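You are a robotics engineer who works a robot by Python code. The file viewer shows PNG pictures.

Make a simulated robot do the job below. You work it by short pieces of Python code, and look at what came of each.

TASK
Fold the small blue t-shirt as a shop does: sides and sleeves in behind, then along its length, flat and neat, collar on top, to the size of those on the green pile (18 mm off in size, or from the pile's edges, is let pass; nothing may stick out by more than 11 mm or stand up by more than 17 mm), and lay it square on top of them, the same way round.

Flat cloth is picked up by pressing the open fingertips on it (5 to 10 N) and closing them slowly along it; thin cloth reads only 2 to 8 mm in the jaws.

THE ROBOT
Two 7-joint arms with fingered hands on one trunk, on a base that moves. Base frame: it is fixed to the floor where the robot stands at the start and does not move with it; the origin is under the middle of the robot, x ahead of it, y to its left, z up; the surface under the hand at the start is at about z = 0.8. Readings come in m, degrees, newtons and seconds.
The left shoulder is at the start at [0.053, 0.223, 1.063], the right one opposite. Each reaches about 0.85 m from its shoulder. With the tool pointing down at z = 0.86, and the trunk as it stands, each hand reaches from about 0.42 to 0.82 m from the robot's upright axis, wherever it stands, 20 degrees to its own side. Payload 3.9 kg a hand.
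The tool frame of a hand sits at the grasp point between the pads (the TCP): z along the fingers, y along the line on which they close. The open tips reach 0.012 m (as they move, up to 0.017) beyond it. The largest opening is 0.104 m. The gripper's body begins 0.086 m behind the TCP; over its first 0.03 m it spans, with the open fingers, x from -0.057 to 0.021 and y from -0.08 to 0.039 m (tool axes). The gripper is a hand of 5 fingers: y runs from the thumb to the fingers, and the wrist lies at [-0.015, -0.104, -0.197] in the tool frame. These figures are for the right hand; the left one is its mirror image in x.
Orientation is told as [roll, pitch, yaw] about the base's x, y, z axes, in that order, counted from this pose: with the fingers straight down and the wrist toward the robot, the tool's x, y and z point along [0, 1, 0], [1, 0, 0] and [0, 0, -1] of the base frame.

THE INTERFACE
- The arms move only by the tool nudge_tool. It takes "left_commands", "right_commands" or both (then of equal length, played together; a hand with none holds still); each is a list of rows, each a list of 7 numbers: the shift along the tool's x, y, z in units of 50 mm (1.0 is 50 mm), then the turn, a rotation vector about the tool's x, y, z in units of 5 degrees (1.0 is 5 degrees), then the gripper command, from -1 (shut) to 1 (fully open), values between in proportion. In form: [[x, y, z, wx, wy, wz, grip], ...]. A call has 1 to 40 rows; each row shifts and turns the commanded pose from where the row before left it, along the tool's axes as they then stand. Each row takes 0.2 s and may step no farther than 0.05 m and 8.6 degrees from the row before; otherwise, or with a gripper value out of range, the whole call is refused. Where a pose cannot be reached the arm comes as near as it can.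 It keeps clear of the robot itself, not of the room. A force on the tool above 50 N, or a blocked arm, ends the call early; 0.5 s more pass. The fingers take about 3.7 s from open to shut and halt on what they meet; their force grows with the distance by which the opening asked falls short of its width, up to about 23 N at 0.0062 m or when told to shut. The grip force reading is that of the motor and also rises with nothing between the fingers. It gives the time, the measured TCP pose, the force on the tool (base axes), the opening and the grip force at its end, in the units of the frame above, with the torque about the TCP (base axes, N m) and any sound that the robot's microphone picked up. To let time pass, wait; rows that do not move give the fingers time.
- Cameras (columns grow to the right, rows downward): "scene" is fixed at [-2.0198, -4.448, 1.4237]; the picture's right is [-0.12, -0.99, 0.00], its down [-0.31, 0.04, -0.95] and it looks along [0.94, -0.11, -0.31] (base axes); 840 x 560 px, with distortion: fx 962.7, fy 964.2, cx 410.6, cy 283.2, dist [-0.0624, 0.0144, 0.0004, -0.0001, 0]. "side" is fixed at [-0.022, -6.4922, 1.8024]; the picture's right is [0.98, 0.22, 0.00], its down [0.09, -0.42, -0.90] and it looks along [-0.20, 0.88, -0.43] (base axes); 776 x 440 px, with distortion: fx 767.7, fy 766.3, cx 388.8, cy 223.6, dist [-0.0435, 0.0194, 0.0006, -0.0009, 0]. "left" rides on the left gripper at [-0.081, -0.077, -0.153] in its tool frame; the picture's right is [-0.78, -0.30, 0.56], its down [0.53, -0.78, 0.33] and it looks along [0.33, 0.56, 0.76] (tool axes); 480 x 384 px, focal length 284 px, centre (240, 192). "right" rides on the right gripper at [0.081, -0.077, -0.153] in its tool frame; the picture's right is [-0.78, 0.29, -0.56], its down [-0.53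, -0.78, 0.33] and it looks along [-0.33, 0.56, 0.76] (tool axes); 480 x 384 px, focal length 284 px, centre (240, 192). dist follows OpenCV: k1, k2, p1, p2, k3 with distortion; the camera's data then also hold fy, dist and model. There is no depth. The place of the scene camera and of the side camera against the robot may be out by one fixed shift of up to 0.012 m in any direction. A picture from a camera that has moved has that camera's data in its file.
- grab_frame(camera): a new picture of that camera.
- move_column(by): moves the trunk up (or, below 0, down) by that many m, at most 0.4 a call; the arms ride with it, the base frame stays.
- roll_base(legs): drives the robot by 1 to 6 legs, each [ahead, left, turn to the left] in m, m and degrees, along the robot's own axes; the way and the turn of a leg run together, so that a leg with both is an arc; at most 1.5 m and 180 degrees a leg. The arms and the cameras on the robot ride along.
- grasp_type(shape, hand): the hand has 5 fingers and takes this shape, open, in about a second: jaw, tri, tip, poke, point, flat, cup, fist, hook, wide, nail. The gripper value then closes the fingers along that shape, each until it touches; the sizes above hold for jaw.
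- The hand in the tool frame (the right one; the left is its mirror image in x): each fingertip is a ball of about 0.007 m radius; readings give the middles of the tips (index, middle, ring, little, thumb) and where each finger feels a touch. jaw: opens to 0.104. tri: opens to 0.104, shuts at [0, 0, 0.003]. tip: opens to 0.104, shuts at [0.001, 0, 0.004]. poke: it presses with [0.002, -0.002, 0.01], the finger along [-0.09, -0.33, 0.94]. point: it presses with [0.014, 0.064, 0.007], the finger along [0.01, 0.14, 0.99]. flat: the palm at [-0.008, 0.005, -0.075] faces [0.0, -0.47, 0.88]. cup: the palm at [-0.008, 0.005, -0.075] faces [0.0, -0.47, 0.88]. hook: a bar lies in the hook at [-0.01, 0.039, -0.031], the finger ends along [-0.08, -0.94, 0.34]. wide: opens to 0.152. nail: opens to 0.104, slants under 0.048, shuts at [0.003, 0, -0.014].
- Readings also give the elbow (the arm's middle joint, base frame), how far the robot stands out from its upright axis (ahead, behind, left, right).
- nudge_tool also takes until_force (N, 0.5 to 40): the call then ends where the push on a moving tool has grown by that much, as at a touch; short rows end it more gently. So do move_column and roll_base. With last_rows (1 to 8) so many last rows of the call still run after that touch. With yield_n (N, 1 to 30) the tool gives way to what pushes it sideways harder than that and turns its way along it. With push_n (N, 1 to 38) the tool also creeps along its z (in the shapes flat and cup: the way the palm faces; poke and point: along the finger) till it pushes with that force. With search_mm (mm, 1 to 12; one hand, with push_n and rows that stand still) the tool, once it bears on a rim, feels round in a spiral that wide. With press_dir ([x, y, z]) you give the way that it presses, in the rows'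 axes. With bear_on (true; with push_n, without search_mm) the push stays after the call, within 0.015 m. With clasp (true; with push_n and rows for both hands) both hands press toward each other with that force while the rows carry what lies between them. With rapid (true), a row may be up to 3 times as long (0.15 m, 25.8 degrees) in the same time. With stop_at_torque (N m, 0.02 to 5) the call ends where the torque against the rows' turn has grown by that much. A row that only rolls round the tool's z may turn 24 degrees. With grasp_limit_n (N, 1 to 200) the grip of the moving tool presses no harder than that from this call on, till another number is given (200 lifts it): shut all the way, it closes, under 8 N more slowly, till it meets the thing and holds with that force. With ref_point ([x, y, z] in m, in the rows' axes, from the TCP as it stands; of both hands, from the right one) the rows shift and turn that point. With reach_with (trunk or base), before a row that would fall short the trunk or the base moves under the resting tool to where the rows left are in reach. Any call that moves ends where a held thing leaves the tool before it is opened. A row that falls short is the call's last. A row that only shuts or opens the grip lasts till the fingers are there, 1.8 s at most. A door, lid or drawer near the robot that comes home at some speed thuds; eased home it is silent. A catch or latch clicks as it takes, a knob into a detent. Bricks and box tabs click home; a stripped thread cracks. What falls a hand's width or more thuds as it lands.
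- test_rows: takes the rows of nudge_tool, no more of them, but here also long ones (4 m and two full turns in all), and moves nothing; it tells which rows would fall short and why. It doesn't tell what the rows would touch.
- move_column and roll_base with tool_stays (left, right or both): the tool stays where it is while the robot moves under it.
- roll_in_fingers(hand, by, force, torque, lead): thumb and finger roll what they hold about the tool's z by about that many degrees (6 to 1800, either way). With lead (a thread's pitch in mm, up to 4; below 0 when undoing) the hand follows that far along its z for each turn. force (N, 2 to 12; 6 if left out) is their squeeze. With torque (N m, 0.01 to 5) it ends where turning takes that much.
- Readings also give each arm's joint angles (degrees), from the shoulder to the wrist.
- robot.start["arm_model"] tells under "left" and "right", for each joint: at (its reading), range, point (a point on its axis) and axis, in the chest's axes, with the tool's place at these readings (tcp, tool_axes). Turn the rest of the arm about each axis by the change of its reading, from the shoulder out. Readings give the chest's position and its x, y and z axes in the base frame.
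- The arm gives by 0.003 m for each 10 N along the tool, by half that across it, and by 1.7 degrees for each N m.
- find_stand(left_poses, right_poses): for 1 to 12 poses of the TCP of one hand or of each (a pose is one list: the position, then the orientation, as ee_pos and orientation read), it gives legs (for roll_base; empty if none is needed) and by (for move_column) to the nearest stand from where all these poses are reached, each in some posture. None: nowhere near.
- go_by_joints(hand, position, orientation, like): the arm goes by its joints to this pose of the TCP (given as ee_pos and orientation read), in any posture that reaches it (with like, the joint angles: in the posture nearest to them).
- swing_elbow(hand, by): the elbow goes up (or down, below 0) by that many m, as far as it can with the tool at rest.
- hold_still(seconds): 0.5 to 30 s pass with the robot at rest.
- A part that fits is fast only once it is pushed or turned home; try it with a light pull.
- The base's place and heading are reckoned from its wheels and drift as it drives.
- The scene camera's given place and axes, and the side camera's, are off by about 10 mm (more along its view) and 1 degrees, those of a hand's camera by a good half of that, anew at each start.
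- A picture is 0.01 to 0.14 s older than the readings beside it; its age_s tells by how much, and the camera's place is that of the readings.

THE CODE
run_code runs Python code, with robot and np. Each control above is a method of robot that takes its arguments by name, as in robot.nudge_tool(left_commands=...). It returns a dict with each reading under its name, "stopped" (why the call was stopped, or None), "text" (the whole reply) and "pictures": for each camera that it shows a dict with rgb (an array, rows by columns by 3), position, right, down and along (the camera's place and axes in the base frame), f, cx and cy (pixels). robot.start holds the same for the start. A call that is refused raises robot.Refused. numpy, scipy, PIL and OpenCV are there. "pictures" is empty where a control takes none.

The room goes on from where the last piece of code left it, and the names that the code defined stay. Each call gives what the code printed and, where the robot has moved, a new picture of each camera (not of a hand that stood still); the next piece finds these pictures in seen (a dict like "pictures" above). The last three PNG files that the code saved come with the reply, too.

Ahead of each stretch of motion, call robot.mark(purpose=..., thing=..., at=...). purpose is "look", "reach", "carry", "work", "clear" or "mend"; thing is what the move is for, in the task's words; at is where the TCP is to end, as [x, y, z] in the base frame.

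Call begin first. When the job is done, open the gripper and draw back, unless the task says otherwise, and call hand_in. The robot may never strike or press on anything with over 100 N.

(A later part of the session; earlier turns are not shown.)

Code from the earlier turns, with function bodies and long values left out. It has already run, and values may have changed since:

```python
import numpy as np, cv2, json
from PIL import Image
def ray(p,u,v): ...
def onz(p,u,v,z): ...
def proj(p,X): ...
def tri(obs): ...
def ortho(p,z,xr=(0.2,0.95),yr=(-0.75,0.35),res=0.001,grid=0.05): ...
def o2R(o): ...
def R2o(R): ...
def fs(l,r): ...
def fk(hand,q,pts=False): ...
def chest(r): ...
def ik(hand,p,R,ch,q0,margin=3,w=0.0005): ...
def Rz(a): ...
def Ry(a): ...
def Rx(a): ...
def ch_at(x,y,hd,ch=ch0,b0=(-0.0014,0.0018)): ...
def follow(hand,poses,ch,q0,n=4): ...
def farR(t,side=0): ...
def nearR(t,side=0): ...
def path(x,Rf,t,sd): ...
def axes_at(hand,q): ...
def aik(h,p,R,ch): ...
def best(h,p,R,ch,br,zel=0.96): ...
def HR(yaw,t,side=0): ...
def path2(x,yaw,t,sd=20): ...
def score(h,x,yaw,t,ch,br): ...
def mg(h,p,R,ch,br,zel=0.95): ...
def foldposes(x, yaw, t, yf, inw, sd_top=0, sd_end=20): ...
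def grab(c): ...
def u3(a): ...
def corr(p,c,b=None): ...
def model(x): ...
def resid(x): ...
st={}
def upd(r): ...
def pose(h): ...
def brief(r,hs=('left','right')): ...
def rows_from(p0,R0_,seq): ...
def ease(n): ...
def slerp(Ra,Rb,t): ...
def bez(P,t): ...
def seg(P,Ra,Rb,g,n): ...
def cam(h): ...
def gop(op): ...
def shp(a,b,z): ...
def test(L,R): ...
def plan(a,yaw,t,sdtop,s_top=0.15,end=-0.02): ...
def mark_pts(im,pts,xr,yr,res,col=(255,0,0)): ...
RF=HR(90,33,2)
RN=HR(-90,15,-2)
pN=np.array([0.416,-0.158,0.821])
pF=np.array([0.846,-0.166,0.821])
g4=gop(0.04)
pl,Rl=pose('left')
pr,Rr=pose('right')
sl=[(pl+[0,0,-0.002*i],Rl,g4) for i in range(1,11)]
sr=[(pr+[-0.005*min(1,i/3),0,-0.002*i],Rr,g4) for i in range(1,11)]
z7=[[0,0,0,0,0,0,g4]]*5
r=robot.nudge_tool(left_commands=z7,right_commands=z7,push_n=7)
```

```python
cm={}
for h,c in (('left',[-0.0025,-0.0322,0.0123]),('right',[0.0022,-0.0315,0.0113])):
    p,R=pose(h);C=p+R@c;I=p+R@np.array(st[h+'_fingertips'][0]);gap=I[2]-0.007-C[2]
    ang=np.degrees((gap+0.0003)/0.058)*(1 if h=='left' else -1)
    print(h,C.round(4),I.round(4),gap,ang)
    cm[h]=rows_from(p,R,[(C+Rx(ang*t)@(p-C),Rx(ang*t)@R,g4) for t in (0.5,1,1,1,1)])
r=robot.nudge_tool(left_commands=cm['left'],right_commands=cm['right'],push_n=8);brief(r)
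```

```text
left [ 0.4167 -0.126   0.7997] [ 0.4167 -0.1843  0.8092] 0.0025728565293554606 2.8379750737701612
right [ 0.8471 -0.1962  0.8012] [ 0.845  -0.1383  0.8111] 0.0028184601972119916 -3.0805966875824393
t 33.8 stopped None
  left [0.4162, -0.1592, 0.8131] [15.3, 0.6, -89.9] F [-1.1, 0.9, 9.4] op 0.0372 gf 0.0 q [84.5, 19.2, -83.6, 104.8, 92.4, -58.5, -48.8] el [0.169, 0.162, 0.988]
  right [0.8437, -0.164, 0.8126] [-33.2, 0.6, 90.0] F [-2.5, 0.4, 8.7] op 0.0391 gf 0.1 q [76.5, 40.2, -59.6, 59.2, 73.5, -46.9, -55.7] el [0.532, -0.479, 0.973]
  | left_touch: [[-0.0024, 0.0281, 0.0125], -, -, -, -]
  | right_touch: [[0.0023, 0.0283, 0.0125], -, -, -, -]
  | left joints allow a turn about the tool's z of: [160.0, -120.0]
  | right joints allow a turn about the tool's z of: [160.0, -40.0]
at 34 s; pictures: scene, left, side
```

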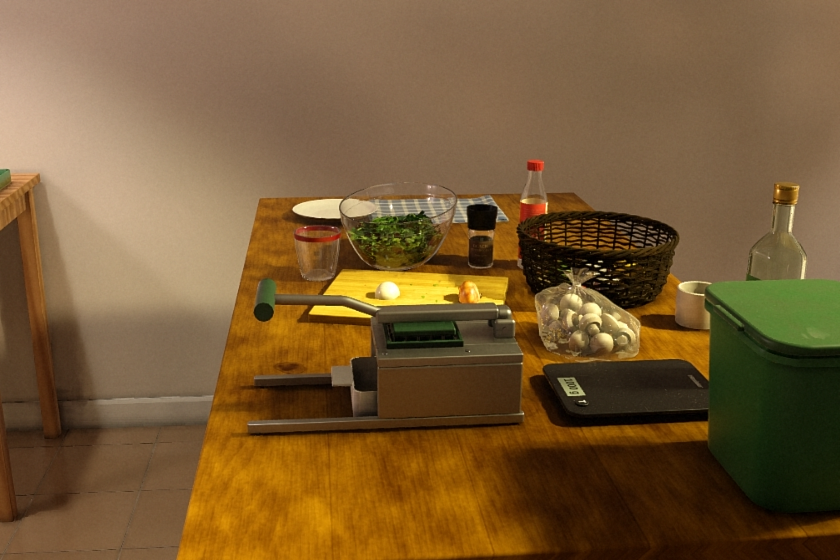

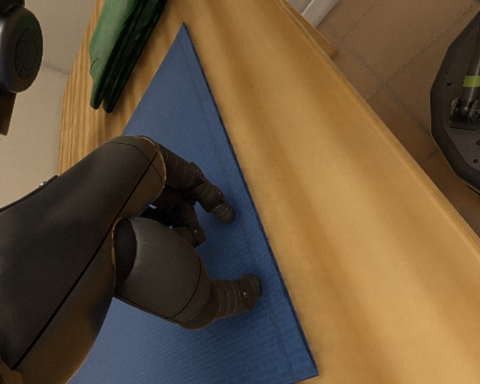

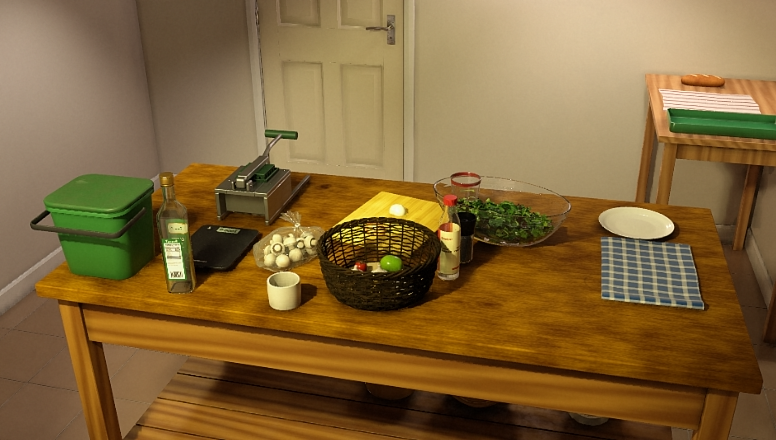

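```python
robot.mark(purpose="work",thing="small blue t-shirt, pinch the left side fold",at=[0.416,-0.158,0.813])
cm={}
for h,ang in (('left',-0.8),('right',1.4)):
    p,R=pose(h);C=p+R@np.array([0,0.028,0.0125])
    Rn=Rx(ang)@R;pn=C+Rx(ang)@(p-C)
    cm[h]=rows_from(p,R,[(pn,Rn,g4)]*2+[(pn,Rn,g) for g in np.linspace(g4,-1,9)[1:]]+[(pn,Rn,-1)])
r=robot.nudge_tool(left_commands=cm['left'],right_commands=cm['right'],push_n=8);brief(r);print(r['left_fingertips'],r['right_fingertips'])
def big(name='b.png',sc=2):
    global LL,RR
    LL=cam('left');RR=cam('right')
    Image.fromarray(np.hstack([LL['rgb'],RR['rgb']])).resize((960*sc,384*sc),Image.LANCZOS).save(name)
big()
```

```text
t 37.7 stopped None
  left [0.4176, -0.1592, 0.8117] [15.2, -0.2, -89.8] F [0.5, -0.4, 10.2] op 0.0118 gf 23.3 q [83.9, 19.3, -83.3, 104.3, 92.8, -58.3, -49.6] el [0.168, 0.162, 0.985]
  right [0.8439, -0.1629, 0.8115] [-33.0, -1.1, 90.2] F [-2.0, 2.4, 8.5] op 0.0106 gf 23.0 q [75.6, 40.5, -58.7, 59.3, 74.8, -45.8, -56.7] el [0.531, -0.481, 0.97]
  | right_touch: [[0.0041, 0.01, 0.0114], -, -, -, -]
  | left joints allow a turn about the tool's z of: [160.0, -130.0]
  | right joints allow a turn about the tool's z of: [160.0, -40.0]
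[[-0.0017, 0.0098, 0.001], [0.0095, -0.0023, -0.059], [0.0249, -0.005, -0.0655], [0.0367, -0.0054, -0.07], [-0.0007, -0.0069, 0.0001]] [[0.0011, 0.0092, 0.0019], [-0.007, -0.0031, -0.0588], [-0.0247, -0.0049, -0.0649], [-0.0368, -0.0055, -0.0714], [0.0001, -0.0072, 0.0007]]
at 38 s; pictures: scene, right, left, side, b.png
```

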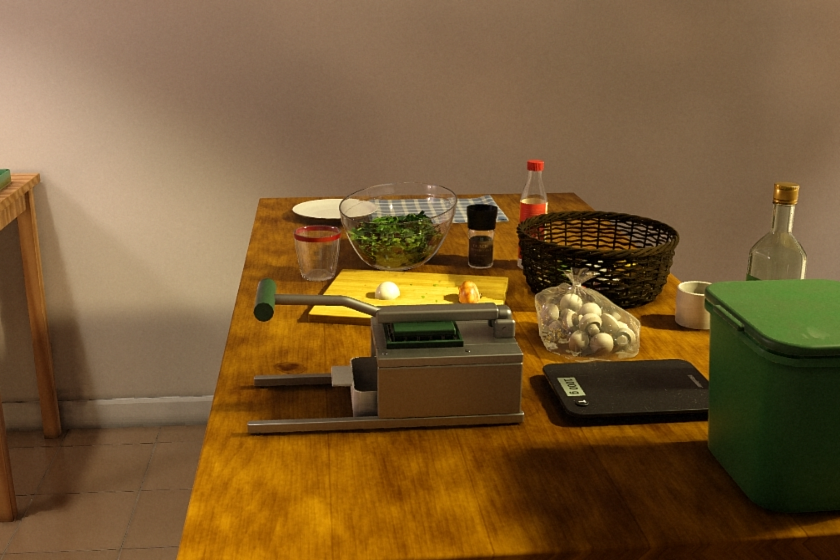

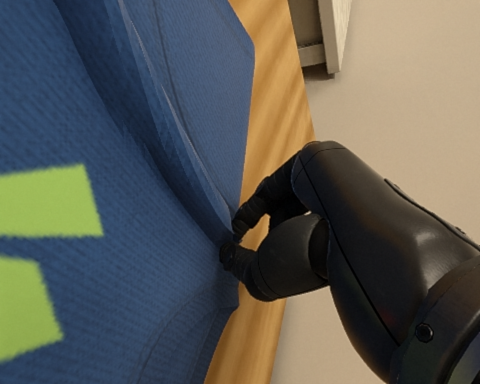

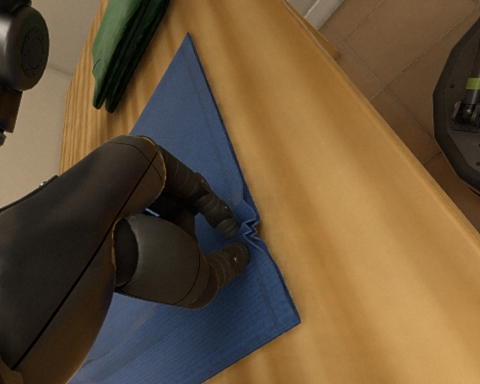

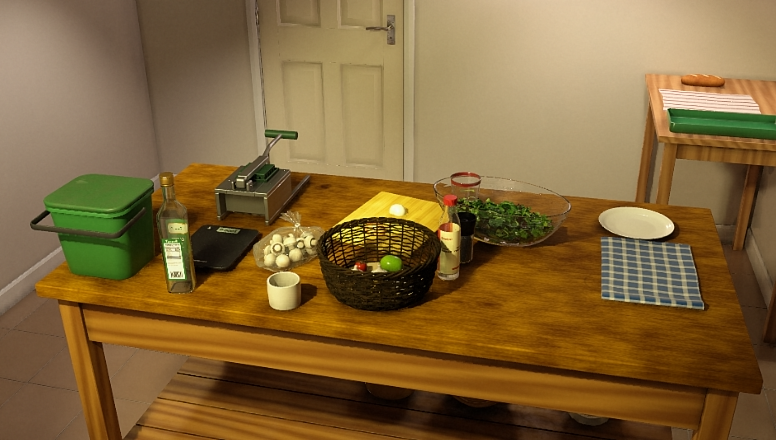

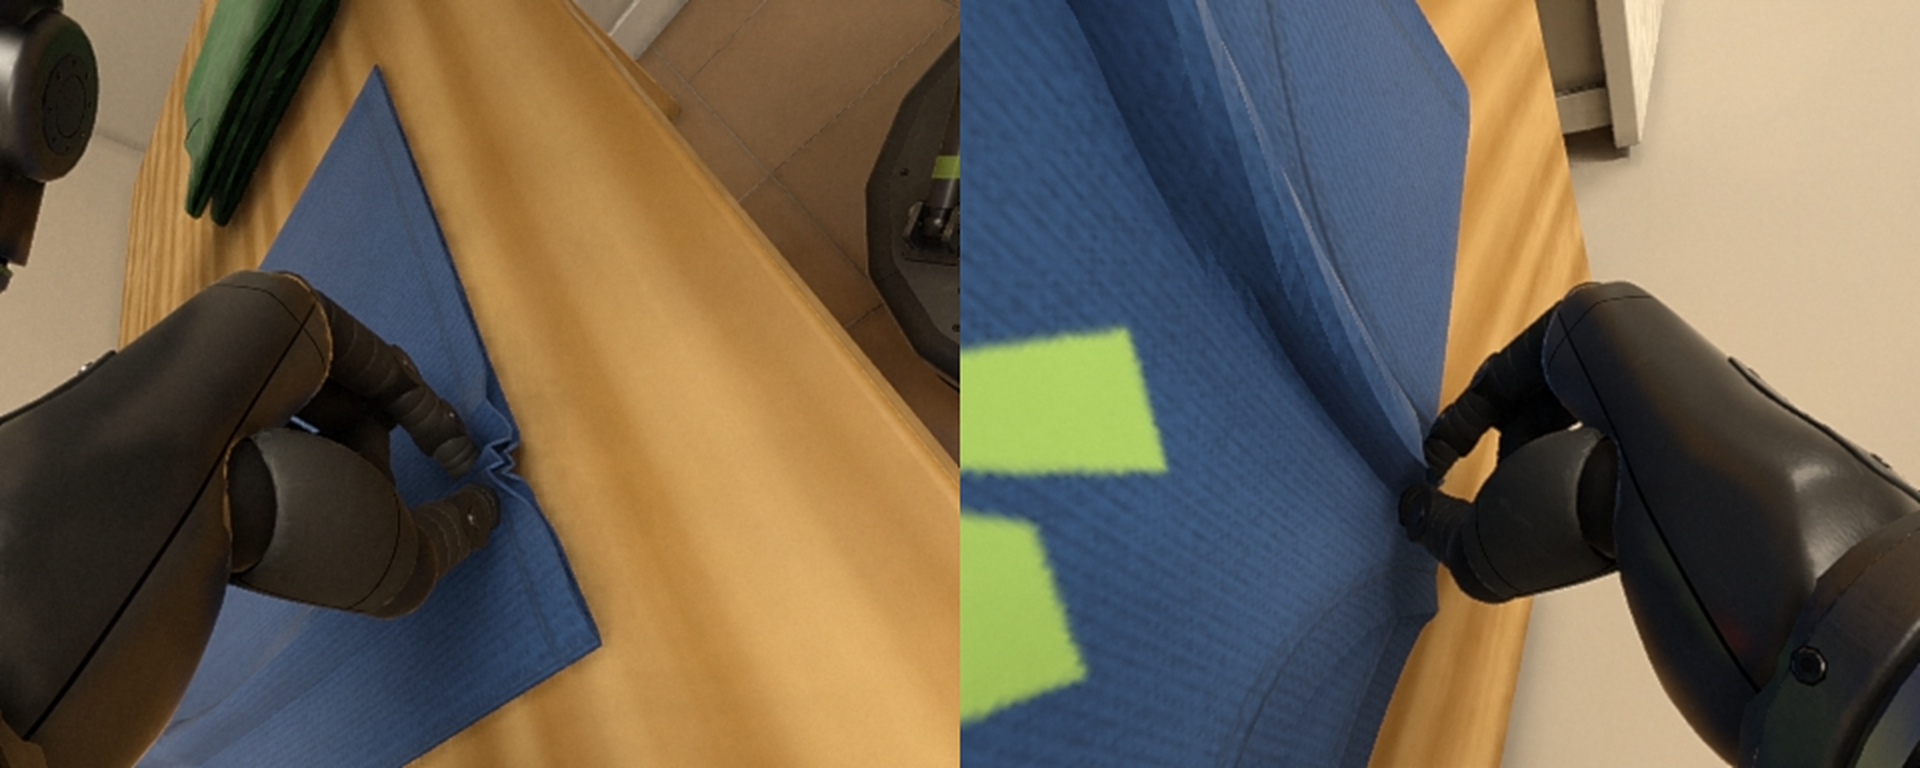

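```python
def move2(PL,RL,PR,RR_,g,n,check=False,**kw):
    pl,Rl=pose('left');pr,Rr=pose('right')
    gl,gr=(g,g) if np.isscalar(g) else g
    a=rows_from(pl,Rl,seg([pl]+list(PL),Rl,RL,gl,n));b=rows_from(pr,Rr,seg([pr]+list(PR),Rr,RR_,gr,n))
    t=robot.test_rows(left_commands=a,right_commands=b)['text']
    if 'fall short' in t or check:
        print(t);return None
    r=robot.nudge_tool(left_commands=a,right_commands=b,**kw);brief(r);return r
P0L=np.array([0.4176,-0.1592,0.8117]);P0R=np.array([0.8439,-0.1629,0.8115])
robot.mark(purpose="work",thing="small blue t-shirt, fold the left side and sleeve in behind",at=[0.416,-0.29,0.99])
r=move2([P0L+[-0.001,-0.005,0.035],P0L+[-0.002,-0.055,0.09]],HR(-90,15,-10),[P0R+[0.001,-0.005,0.035],P0R+[0.001,-0.055,0.09]],HR(90,33,0),-1,10)
big()
```

```text
t 40.3 stopped None
  left [0.4157, -0.2136, 0.8965] [14.6, -9.7, -90.1] F [1.1, -0.2, -0.7] op 0.0047 gf 23.2 q [87.5, 15.3, -76.0, 105.9, 100.4, -57.8, -43.1] el [0.188, 0.149, 1.005]
  right [0.8466, -0.2188, 0.8962] [-32.9, 0.5, 90.0] F [-1.6, 1.2, 0.6] op 0.0047 gf 10.3 q [81.3, 48.7, -55.6, 66.9, 77.1, -57.2, -56.0] el [0.533, -0.523, 1.005]
  | left joints allow a turn about the tool's z of: [150.0, -180.0]
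  | right joints allow a turn about the tool's z of: [190.0, -50.0]
at 41 s; pictures: scene, right, left, side, b.png
```

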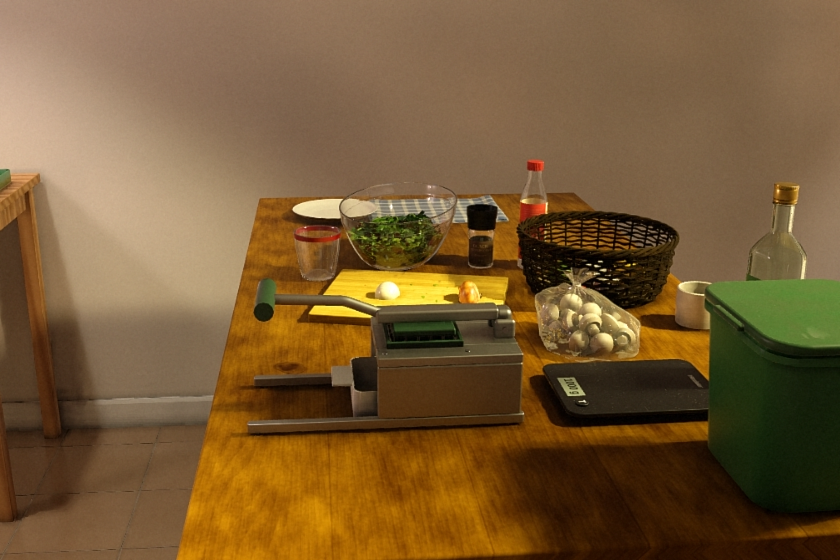

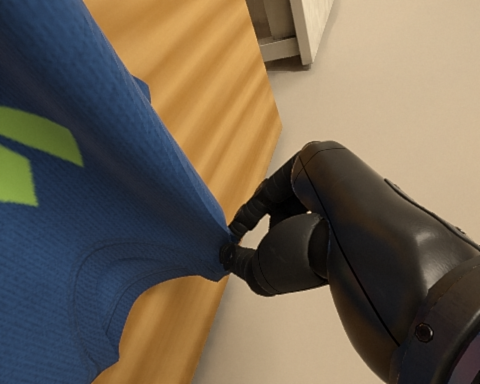

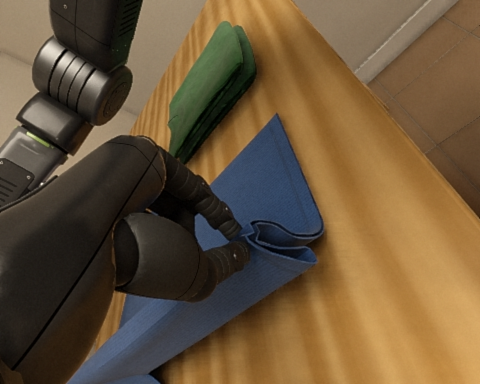

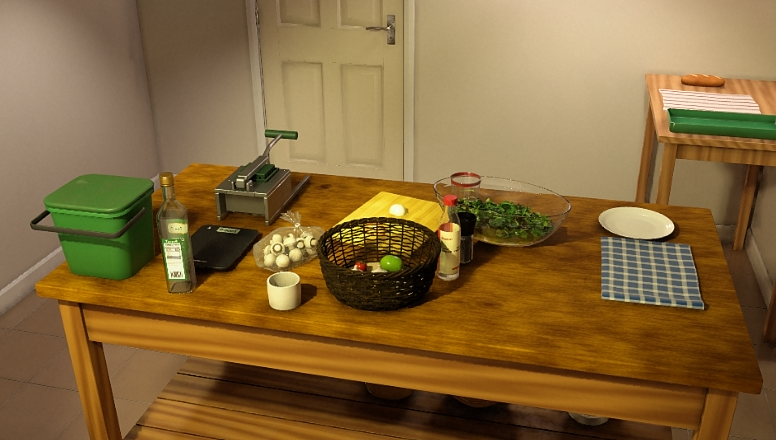

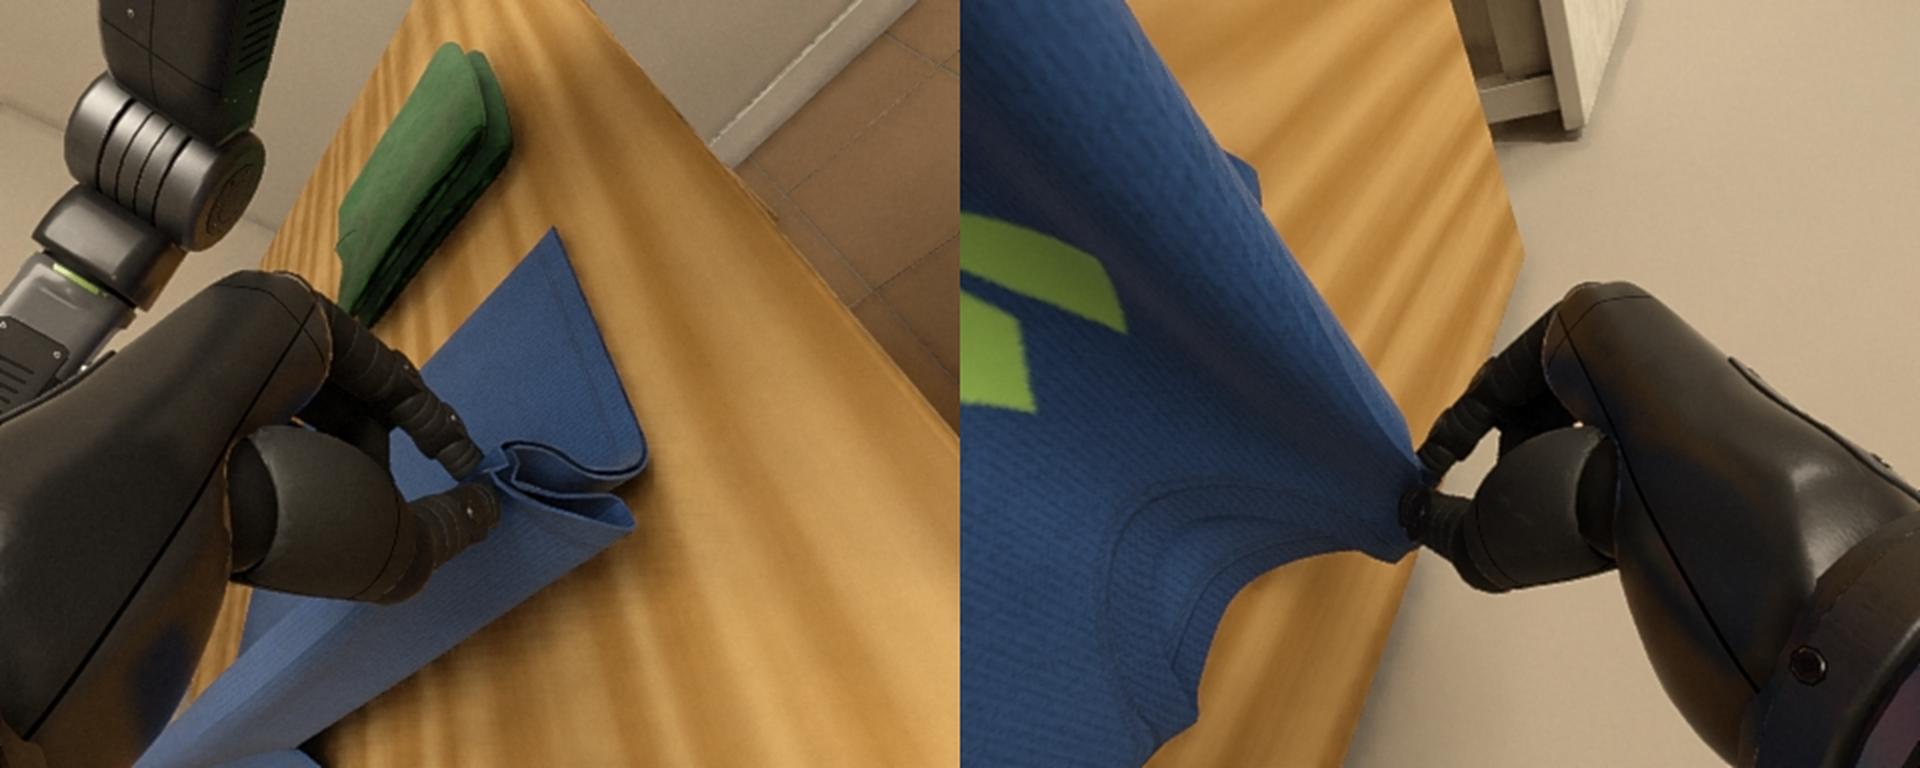

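```python
def crop(p,box,sc,gam=0.7):
    ims=p['rgb'][box[1]:box[3],box[0]:box[2]].astype(float)/255
    return np.array(Image.fromarray((255*ims**gam).astype('u1')).resize(((box[2]-box[0])*sc,(box[3]-box[1])*sc),Image.BICUBIC))
def avg(h,n=4):
    ps=[cam(h) for i in range(n)];q=dict(ps[0]);q['rgb']=np.mean([p['rgb'] for p in ps],0).astype('u1');return q
A=avg('left')
Image.fromarray(crop(A,(60,170,350,384),5)).save('c.png')
print(onz(A,277,113,0.802),onz(A,322,222,0.802),[onz(A,317,263,z).round(3) for z in (0.802,0.82,0.84)])
print(proj(A,[[x,-0.2136,0.8965] for x in (0.396,0.416,0.5,0.6)])[0])
```

```text
[ 0.3926671  -0.41730997  0.802     ] [ 0.39723007 -0.25073181  0.802     ] [array([ 0.417, -0.221,  0.802]), array([ 0.406, -0.212,  0.82 ]), array([ 0.394, -0.202,  0.84 ])]
[[250.08256637 230.00326206]
 [230.26487803 246.60466727]
 [166.81266787 299.75899256]
 [117.12888244 341.37941973]]
at 41 s; pictures: c.png
```

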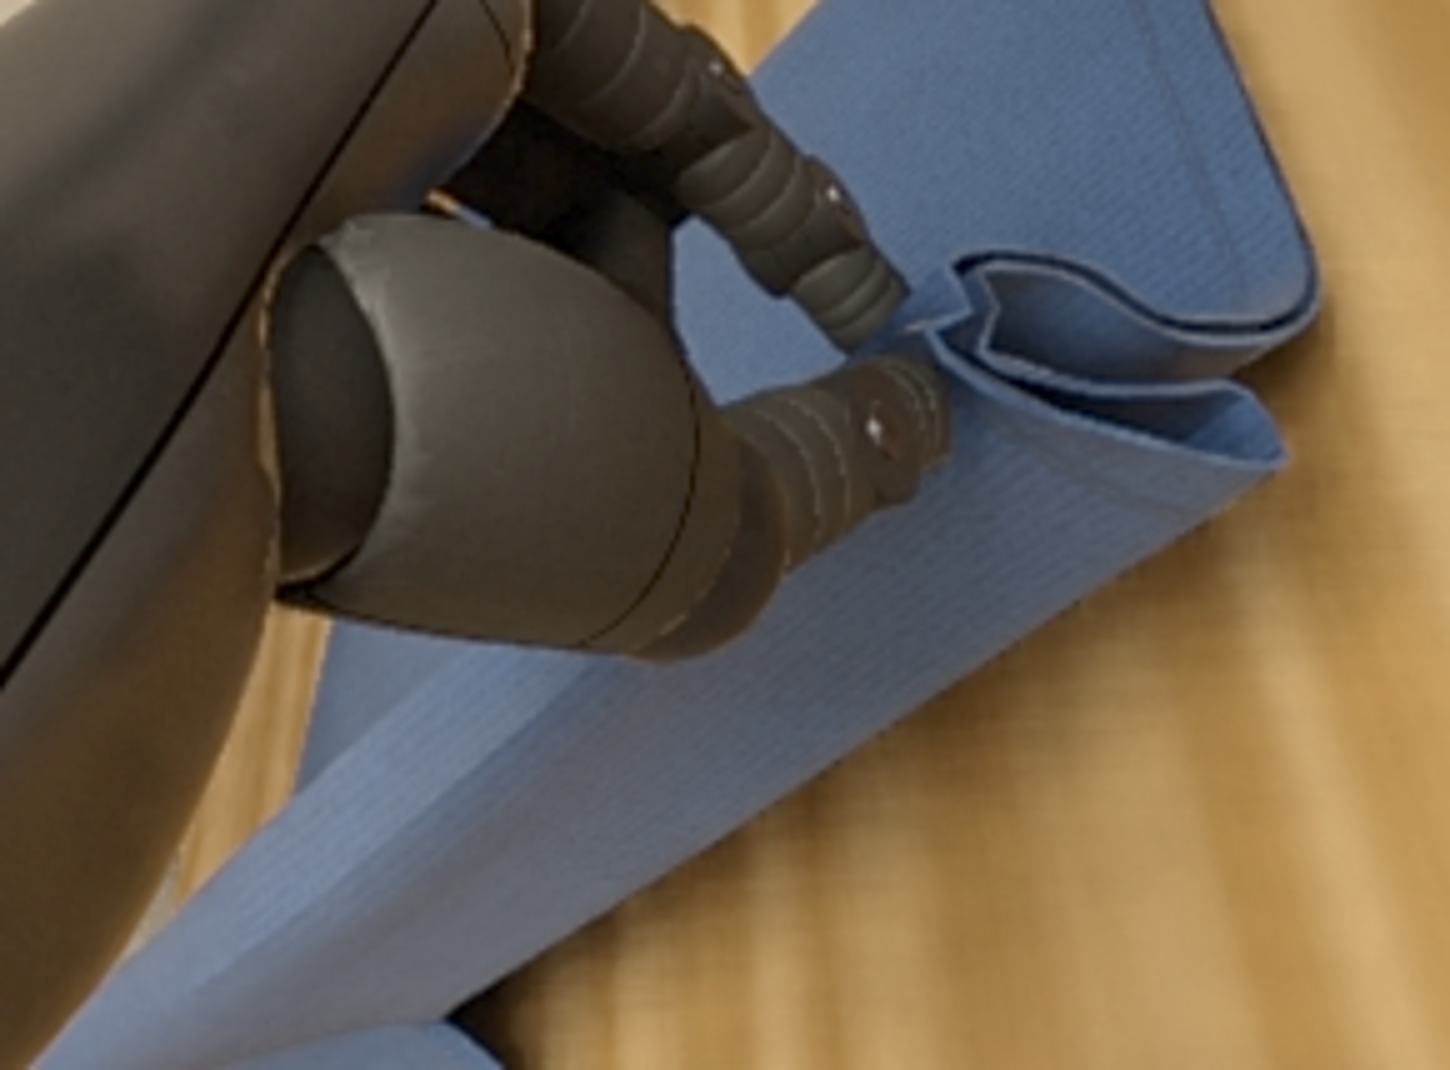

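```python
r=move2([P0L+[-0.003,-0.135,0.182]],HR(-90,15,-15),[P0R+[0.001,-0.135,0.182]],HR(90,33,0),-1,9)
big()
```

```text
t 42.8 stopped None
  left [0.4141, -0.2951, 0.9935] [15.1, -14.9, -90.0] F [1.4, -0.5, -0.8] op 0.0046 gf 23.0 q [96.2, 4.4, -70.6, 103.3, 102.2, -56.3, -30.3] el [0.233, 0.105, 1.055]
  right [0.8442, -0.2988, 0.993] [-32.9, -0.1, 89.5] F [-1.4, 1.0, 0.2] op 0.0047 gf 10.7 q [89.4, 57.2, -52.3, 69.1, 83.7, -68.6, -59.7] el [0.524, -0.567, 1.044]
  | left joints allow a turn about the tool's z of: [100.0, -160.0]
  | right joints allow a turn about the tool's z of: [180.0, -60.0]
at 44 s; pictures: scene, right, left, side, b.png
```

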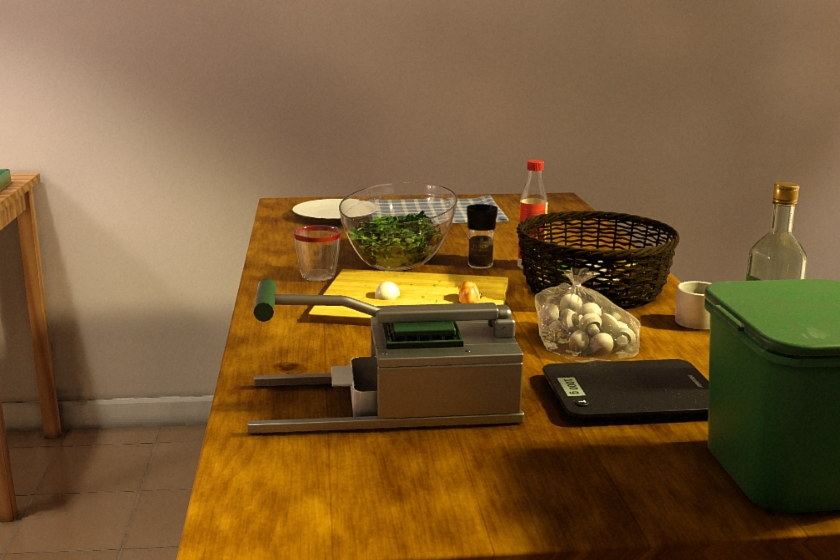

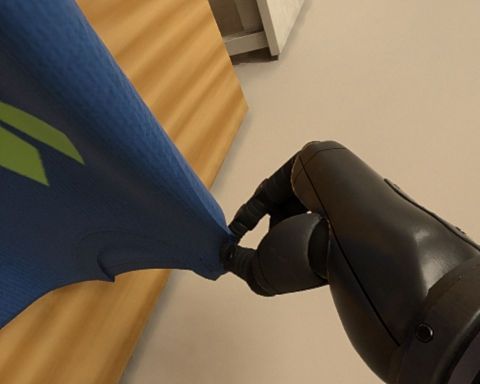

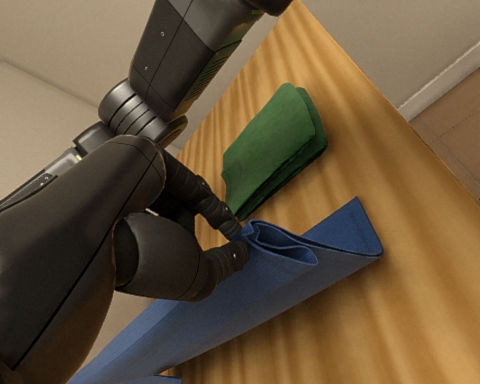

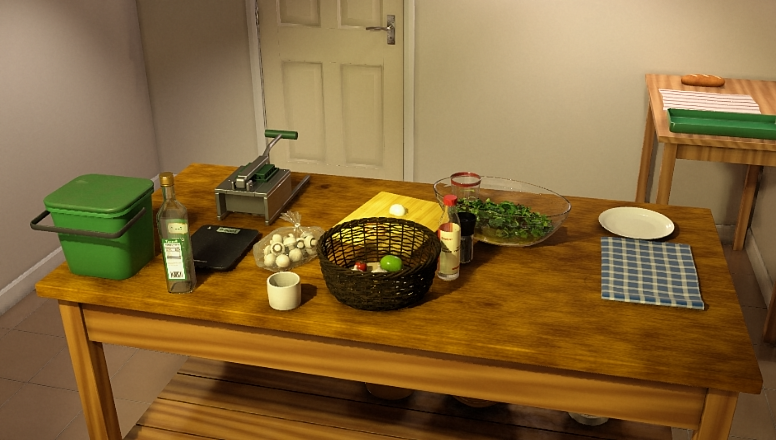

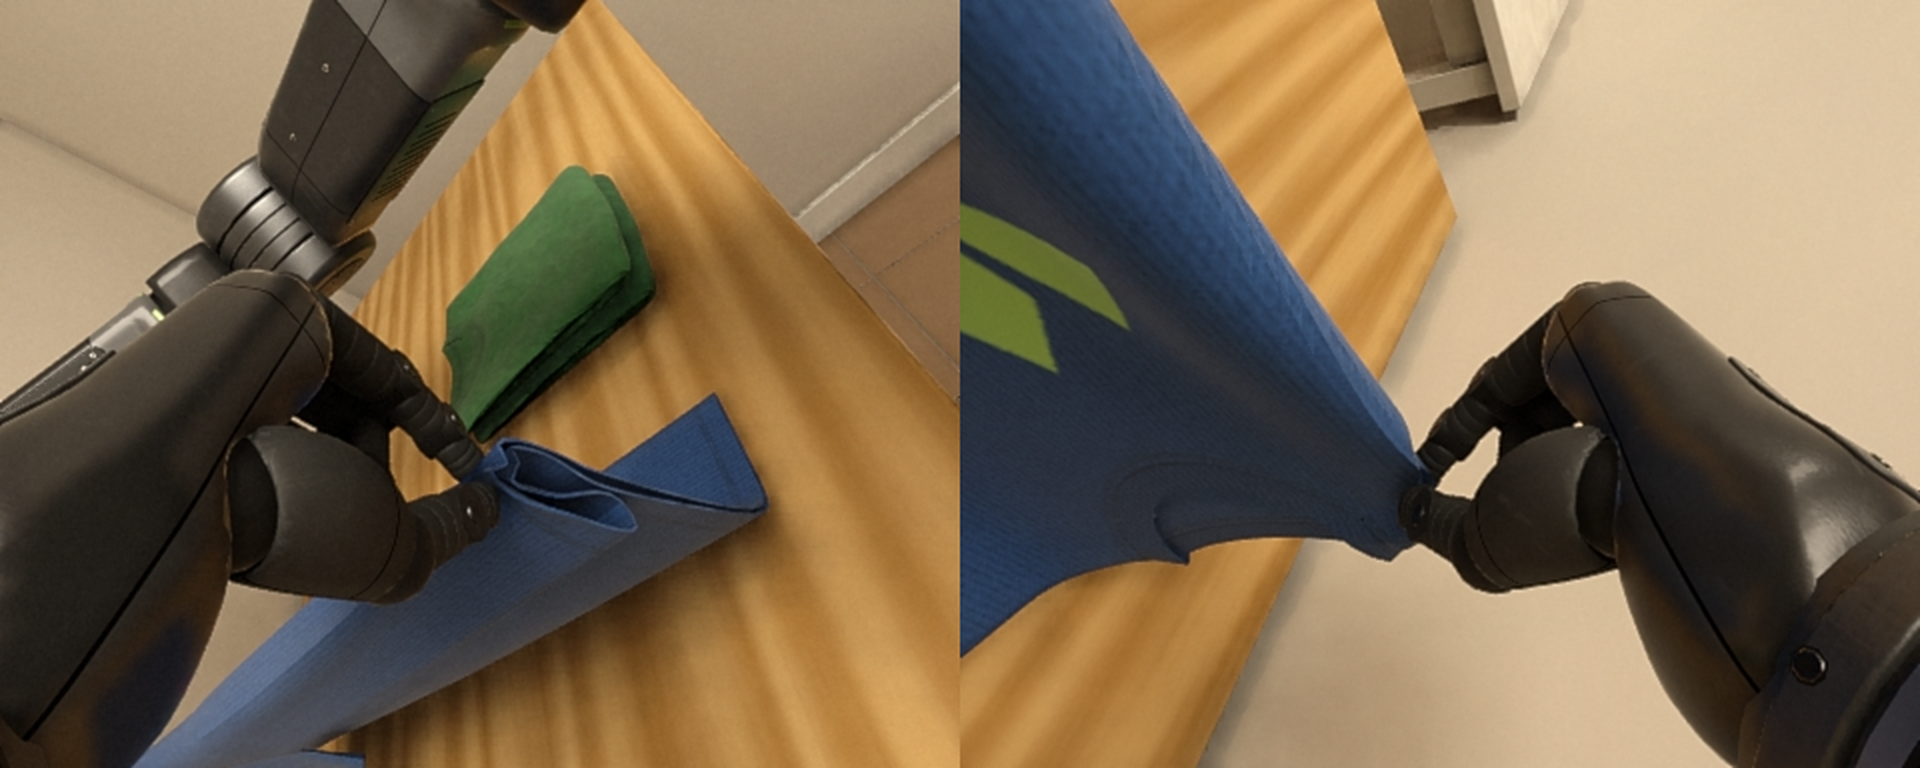

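```python
def onx(p,u,v,x):
    o,d=ray(p,u,v);return o+d*(x-o[0])/d[0]
A=avg('left')
Image.fromarray(crop(A,(50,280,260,384),7)).save('c.png')
for nm,uv in [('corner',(181.5,378)),('armpit',(151,375))]:
    print(nm,[onx(A,*uv,x).round(3) for x in (0.66,0.675,0.69)])
print('hemR',onz(A,357.5,197,0.802),'bend',onz(A,383,254,0.805),'flap',onx(A,317,263,0.397))
print(proj(A,[[0.77,-0.297,0.82],[0.77,-0.297,0.80],[0.675,-0.297,0.87],[0.69,-0.297,0.91],[0.63,-0.297,0.99]])[0])
```

```text
corner [array([ 0.66 , -0.283,  0.889]), array([ 0.675, -0.286,  0.881]), array([ 0.69 , -0.29 ,  0.872])]
armpit [array([ 0.66 , -0.284,  0.929]), array([ 0.675, -0.287,  0.923]), array([ 0.69 , -0.291,  0.916])]
hemR [ 0.39298383 -0.4193697   0.802     ] bend [ 0.3968156  -0.33850178  0.805     ] flap [ 0.397      -0.29180187  0.93006297]
[[185.63553392 387.93586059]
 [196.46314548 388.42736386]
 [188.93218642 369.18748413]
 [155.83265967 370.15847297]
 [110.57376211 348.97385417]]
at 44 s; pictures: c.png
```

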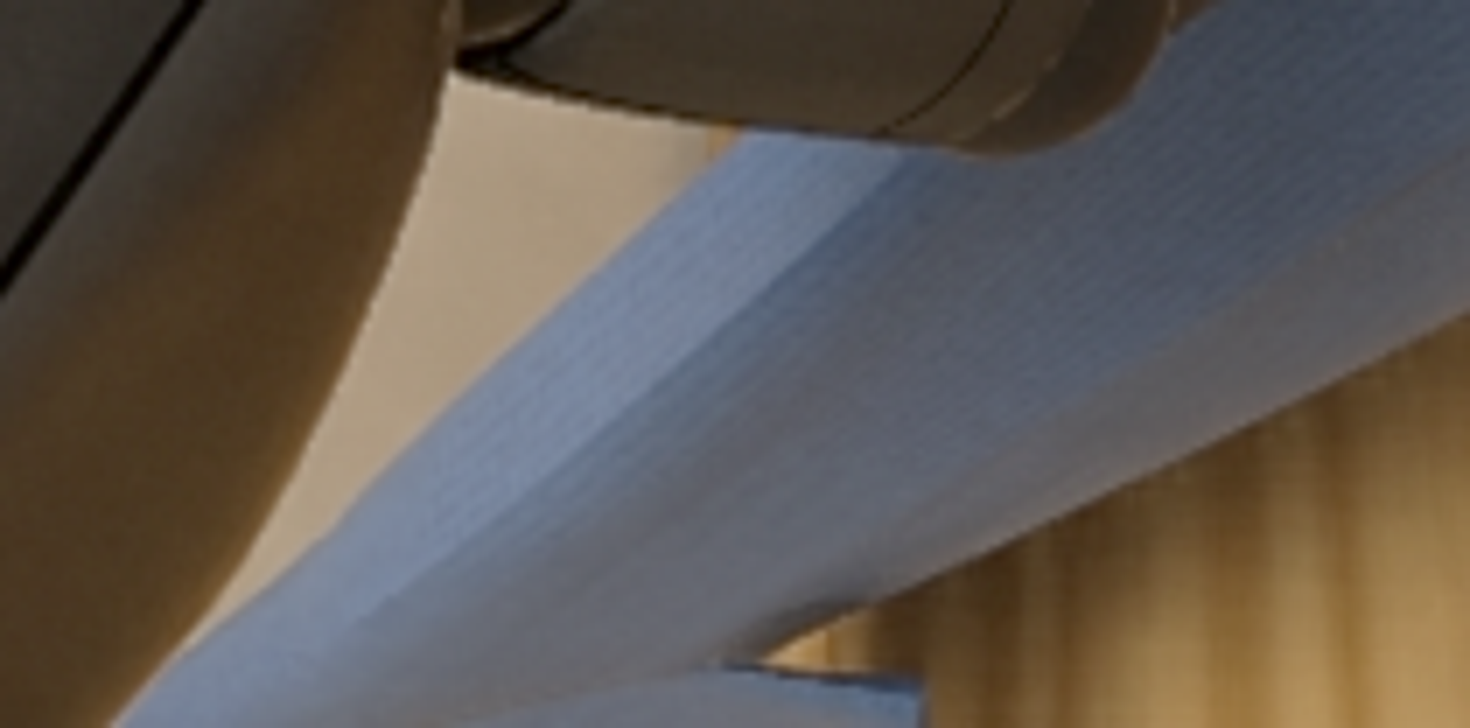

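```python
from scipy.interpolate import PchipInterpolator
def curve(W,n):
    W=np.array(W,float);d=np.r_[0,np.cumsum(np.linalg.norm(np.diff(W,axis=0),axis=1))]
    return PchipInterpolator(d/d[-1],W)(ease(n))
def run2(sl,sr,check=False,**kw):
    a=rows_from(*pose('left'),sl);b=rows_from(*pose('right'),sr)
    t=robot.test_rows(left_commands=a,right_commands=b)['text']
    if 'fall short' in t or check:
        print('\n'.join(l for l in t.split('\n') if 'fingertips' not in l));return None
    r=robot.nudge_tool(left_commands=a,right_commands=b,**kw);brief(r);return r
def lay(W,n,RLe,RRe,dxl=0,dxr=0,g=-1):
    pl,Rl=pose('left');pr,Rr=pose('right');C=curve(W,n);T=ease(n)
    sl=[(pl+[dxl*t,c[0],c[1]],slerp(Rl,RLe,t),g) for c,t in zip(C,T)]
    sr=[(pr+[dxr*t,c[0],c[1]],slerp(Rr,RRe,t),g) for c,t in zip(C,T)]
    return sl,sr
W=[(0,0),(0.003,-0.018),(0.05,-0.064),(0.115,-0.125),(0.16,-0.16),(0.196,-0.173)]
sl,sr=lay(W,22,HR(-90,15,-25),HR(90,35,-12),0.003,0.003)
robot.mark(purpose="work",thing="small blue t-shirt, fold the left side and sleeve in behind",at=sl[-1][0].round(3).tolist())
r=run2(sl,sr)
if r: big()
```

```text
t 49.1 stopped None
  left [0.4172, -0.0988, 0.8193] [14.8, -25.1, -89.8] F [1.5, -1.0, -0.8] op 0.0044 gf 23.1 q [67.0, 29.2, -65.6, 94.6, 117.2, -62.8, -78.4] el [0.095, 0.178, 0.915]
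  right [0.8462, -0.1023, 0.8189] [-34.9, 12.4, 90.0] F [-0.9, 1.2, 1.3] op 0.0047 gf 10.9 q [84.5, 24.7, -63.4, 43.3, 62.6, -54.4, -55.3] el [0.531, -0.385, 0.996]
  | left joints allow a turn about the tool's z of: [130.0, -40.0]
  | right joints allow a turn about the tool's z of: [120.0, -10.0]
at 49 s; pictures: scene, right, left, side, b.png
```

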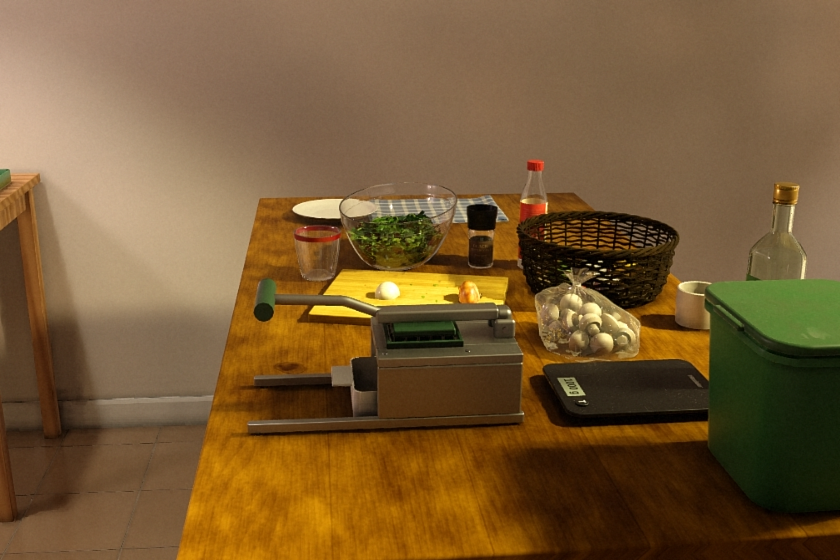

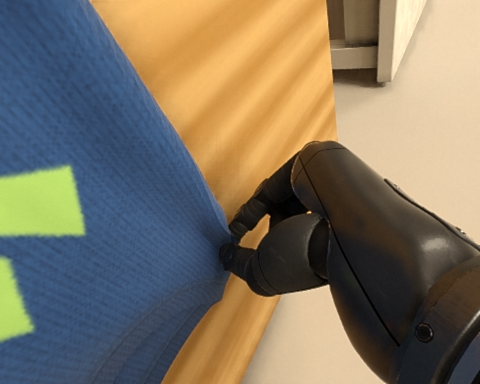

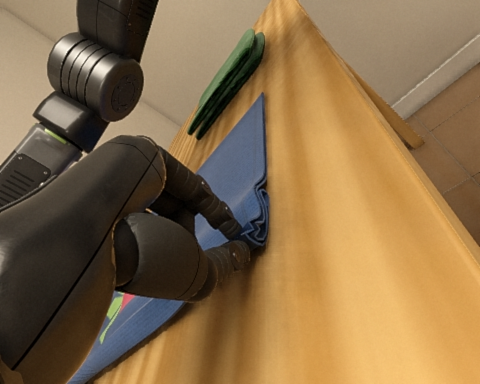

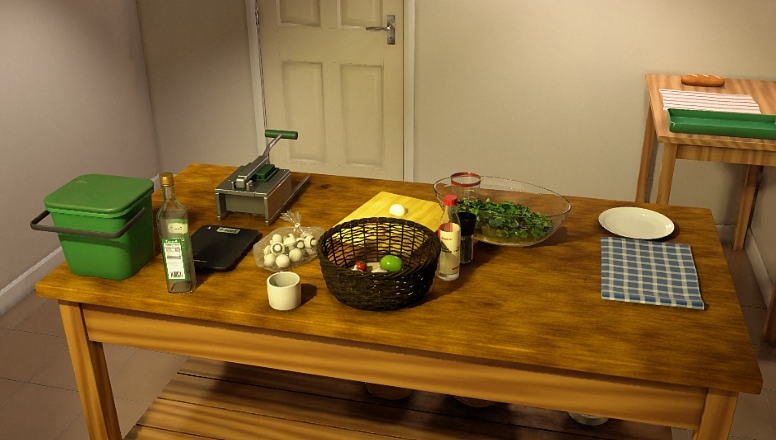

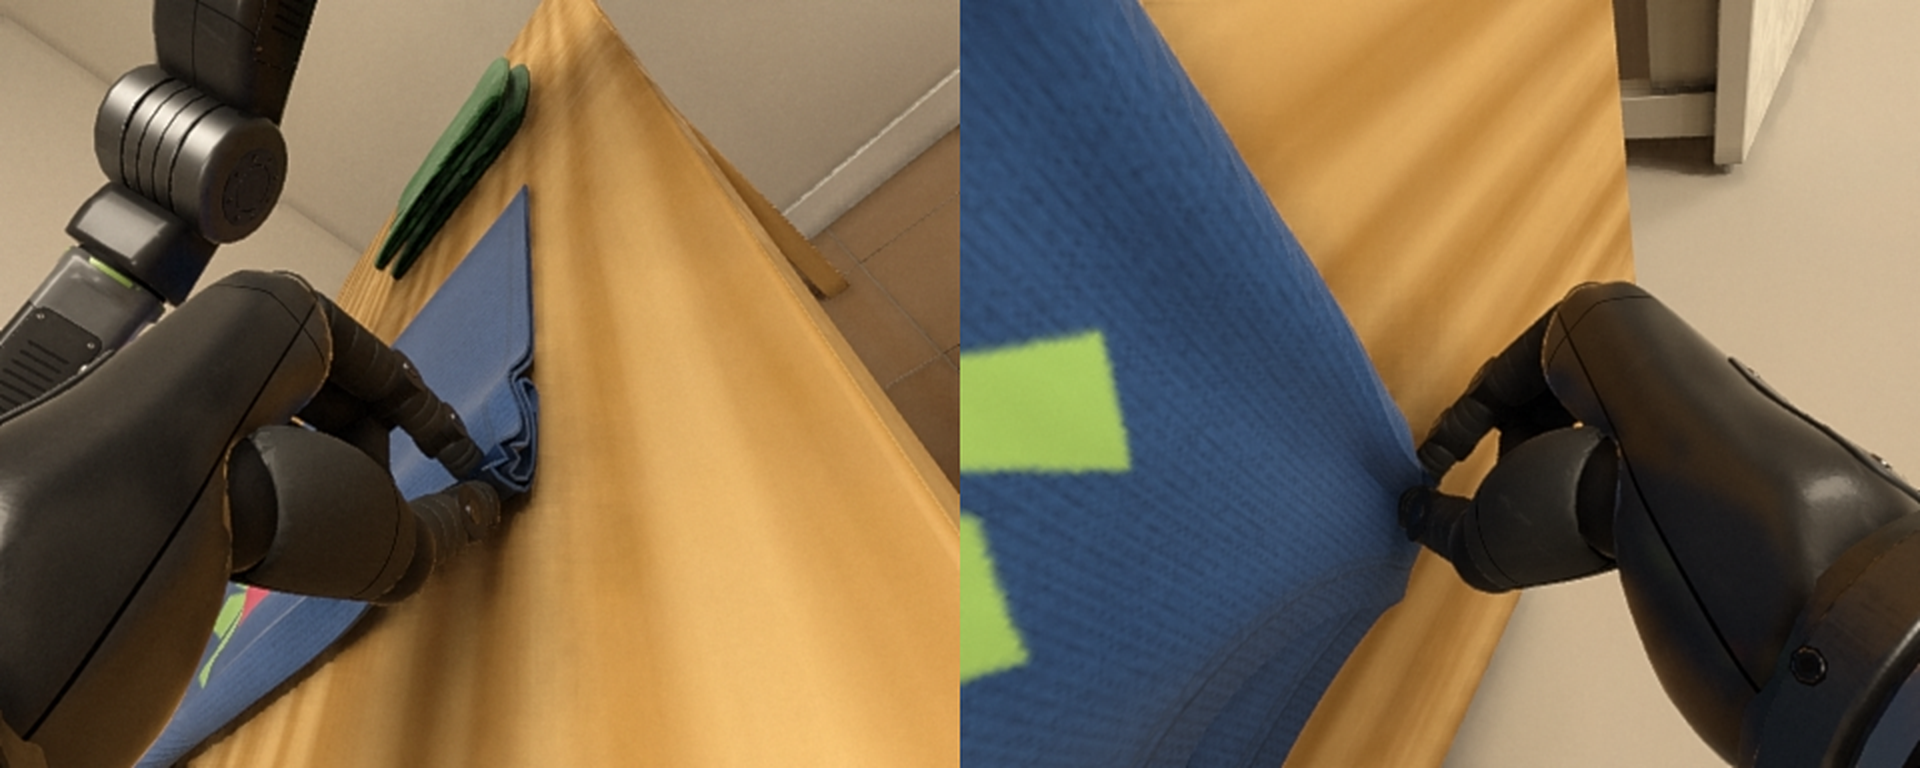

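```python
A=avg('left')
Image.fromarray(crop(A,(200,150,310,270),10)).save('c.png')
for uv in [(263,92),(268,190),(266,243)]: print(onx(A,*uv,0.397).round(3),onz(A,*uv,0.802).round(3))
Image.fromarray(ortho(A,0.805,xr=(0.35,0.95),yr=(-0.5,0.0),res=0.0007)).save('o.png')
```

```text
[ 0.397 -0.36   0.804] [ 0.399 -0.367  0.802]
[ 0.397 -0.15   0.804] [ 0.399 -0.153  0.802]
[ 0.397 -0.095  0.808] [ 0.403 -0.102  0.802]
at 49 s; pictures: c.png, o.png
```

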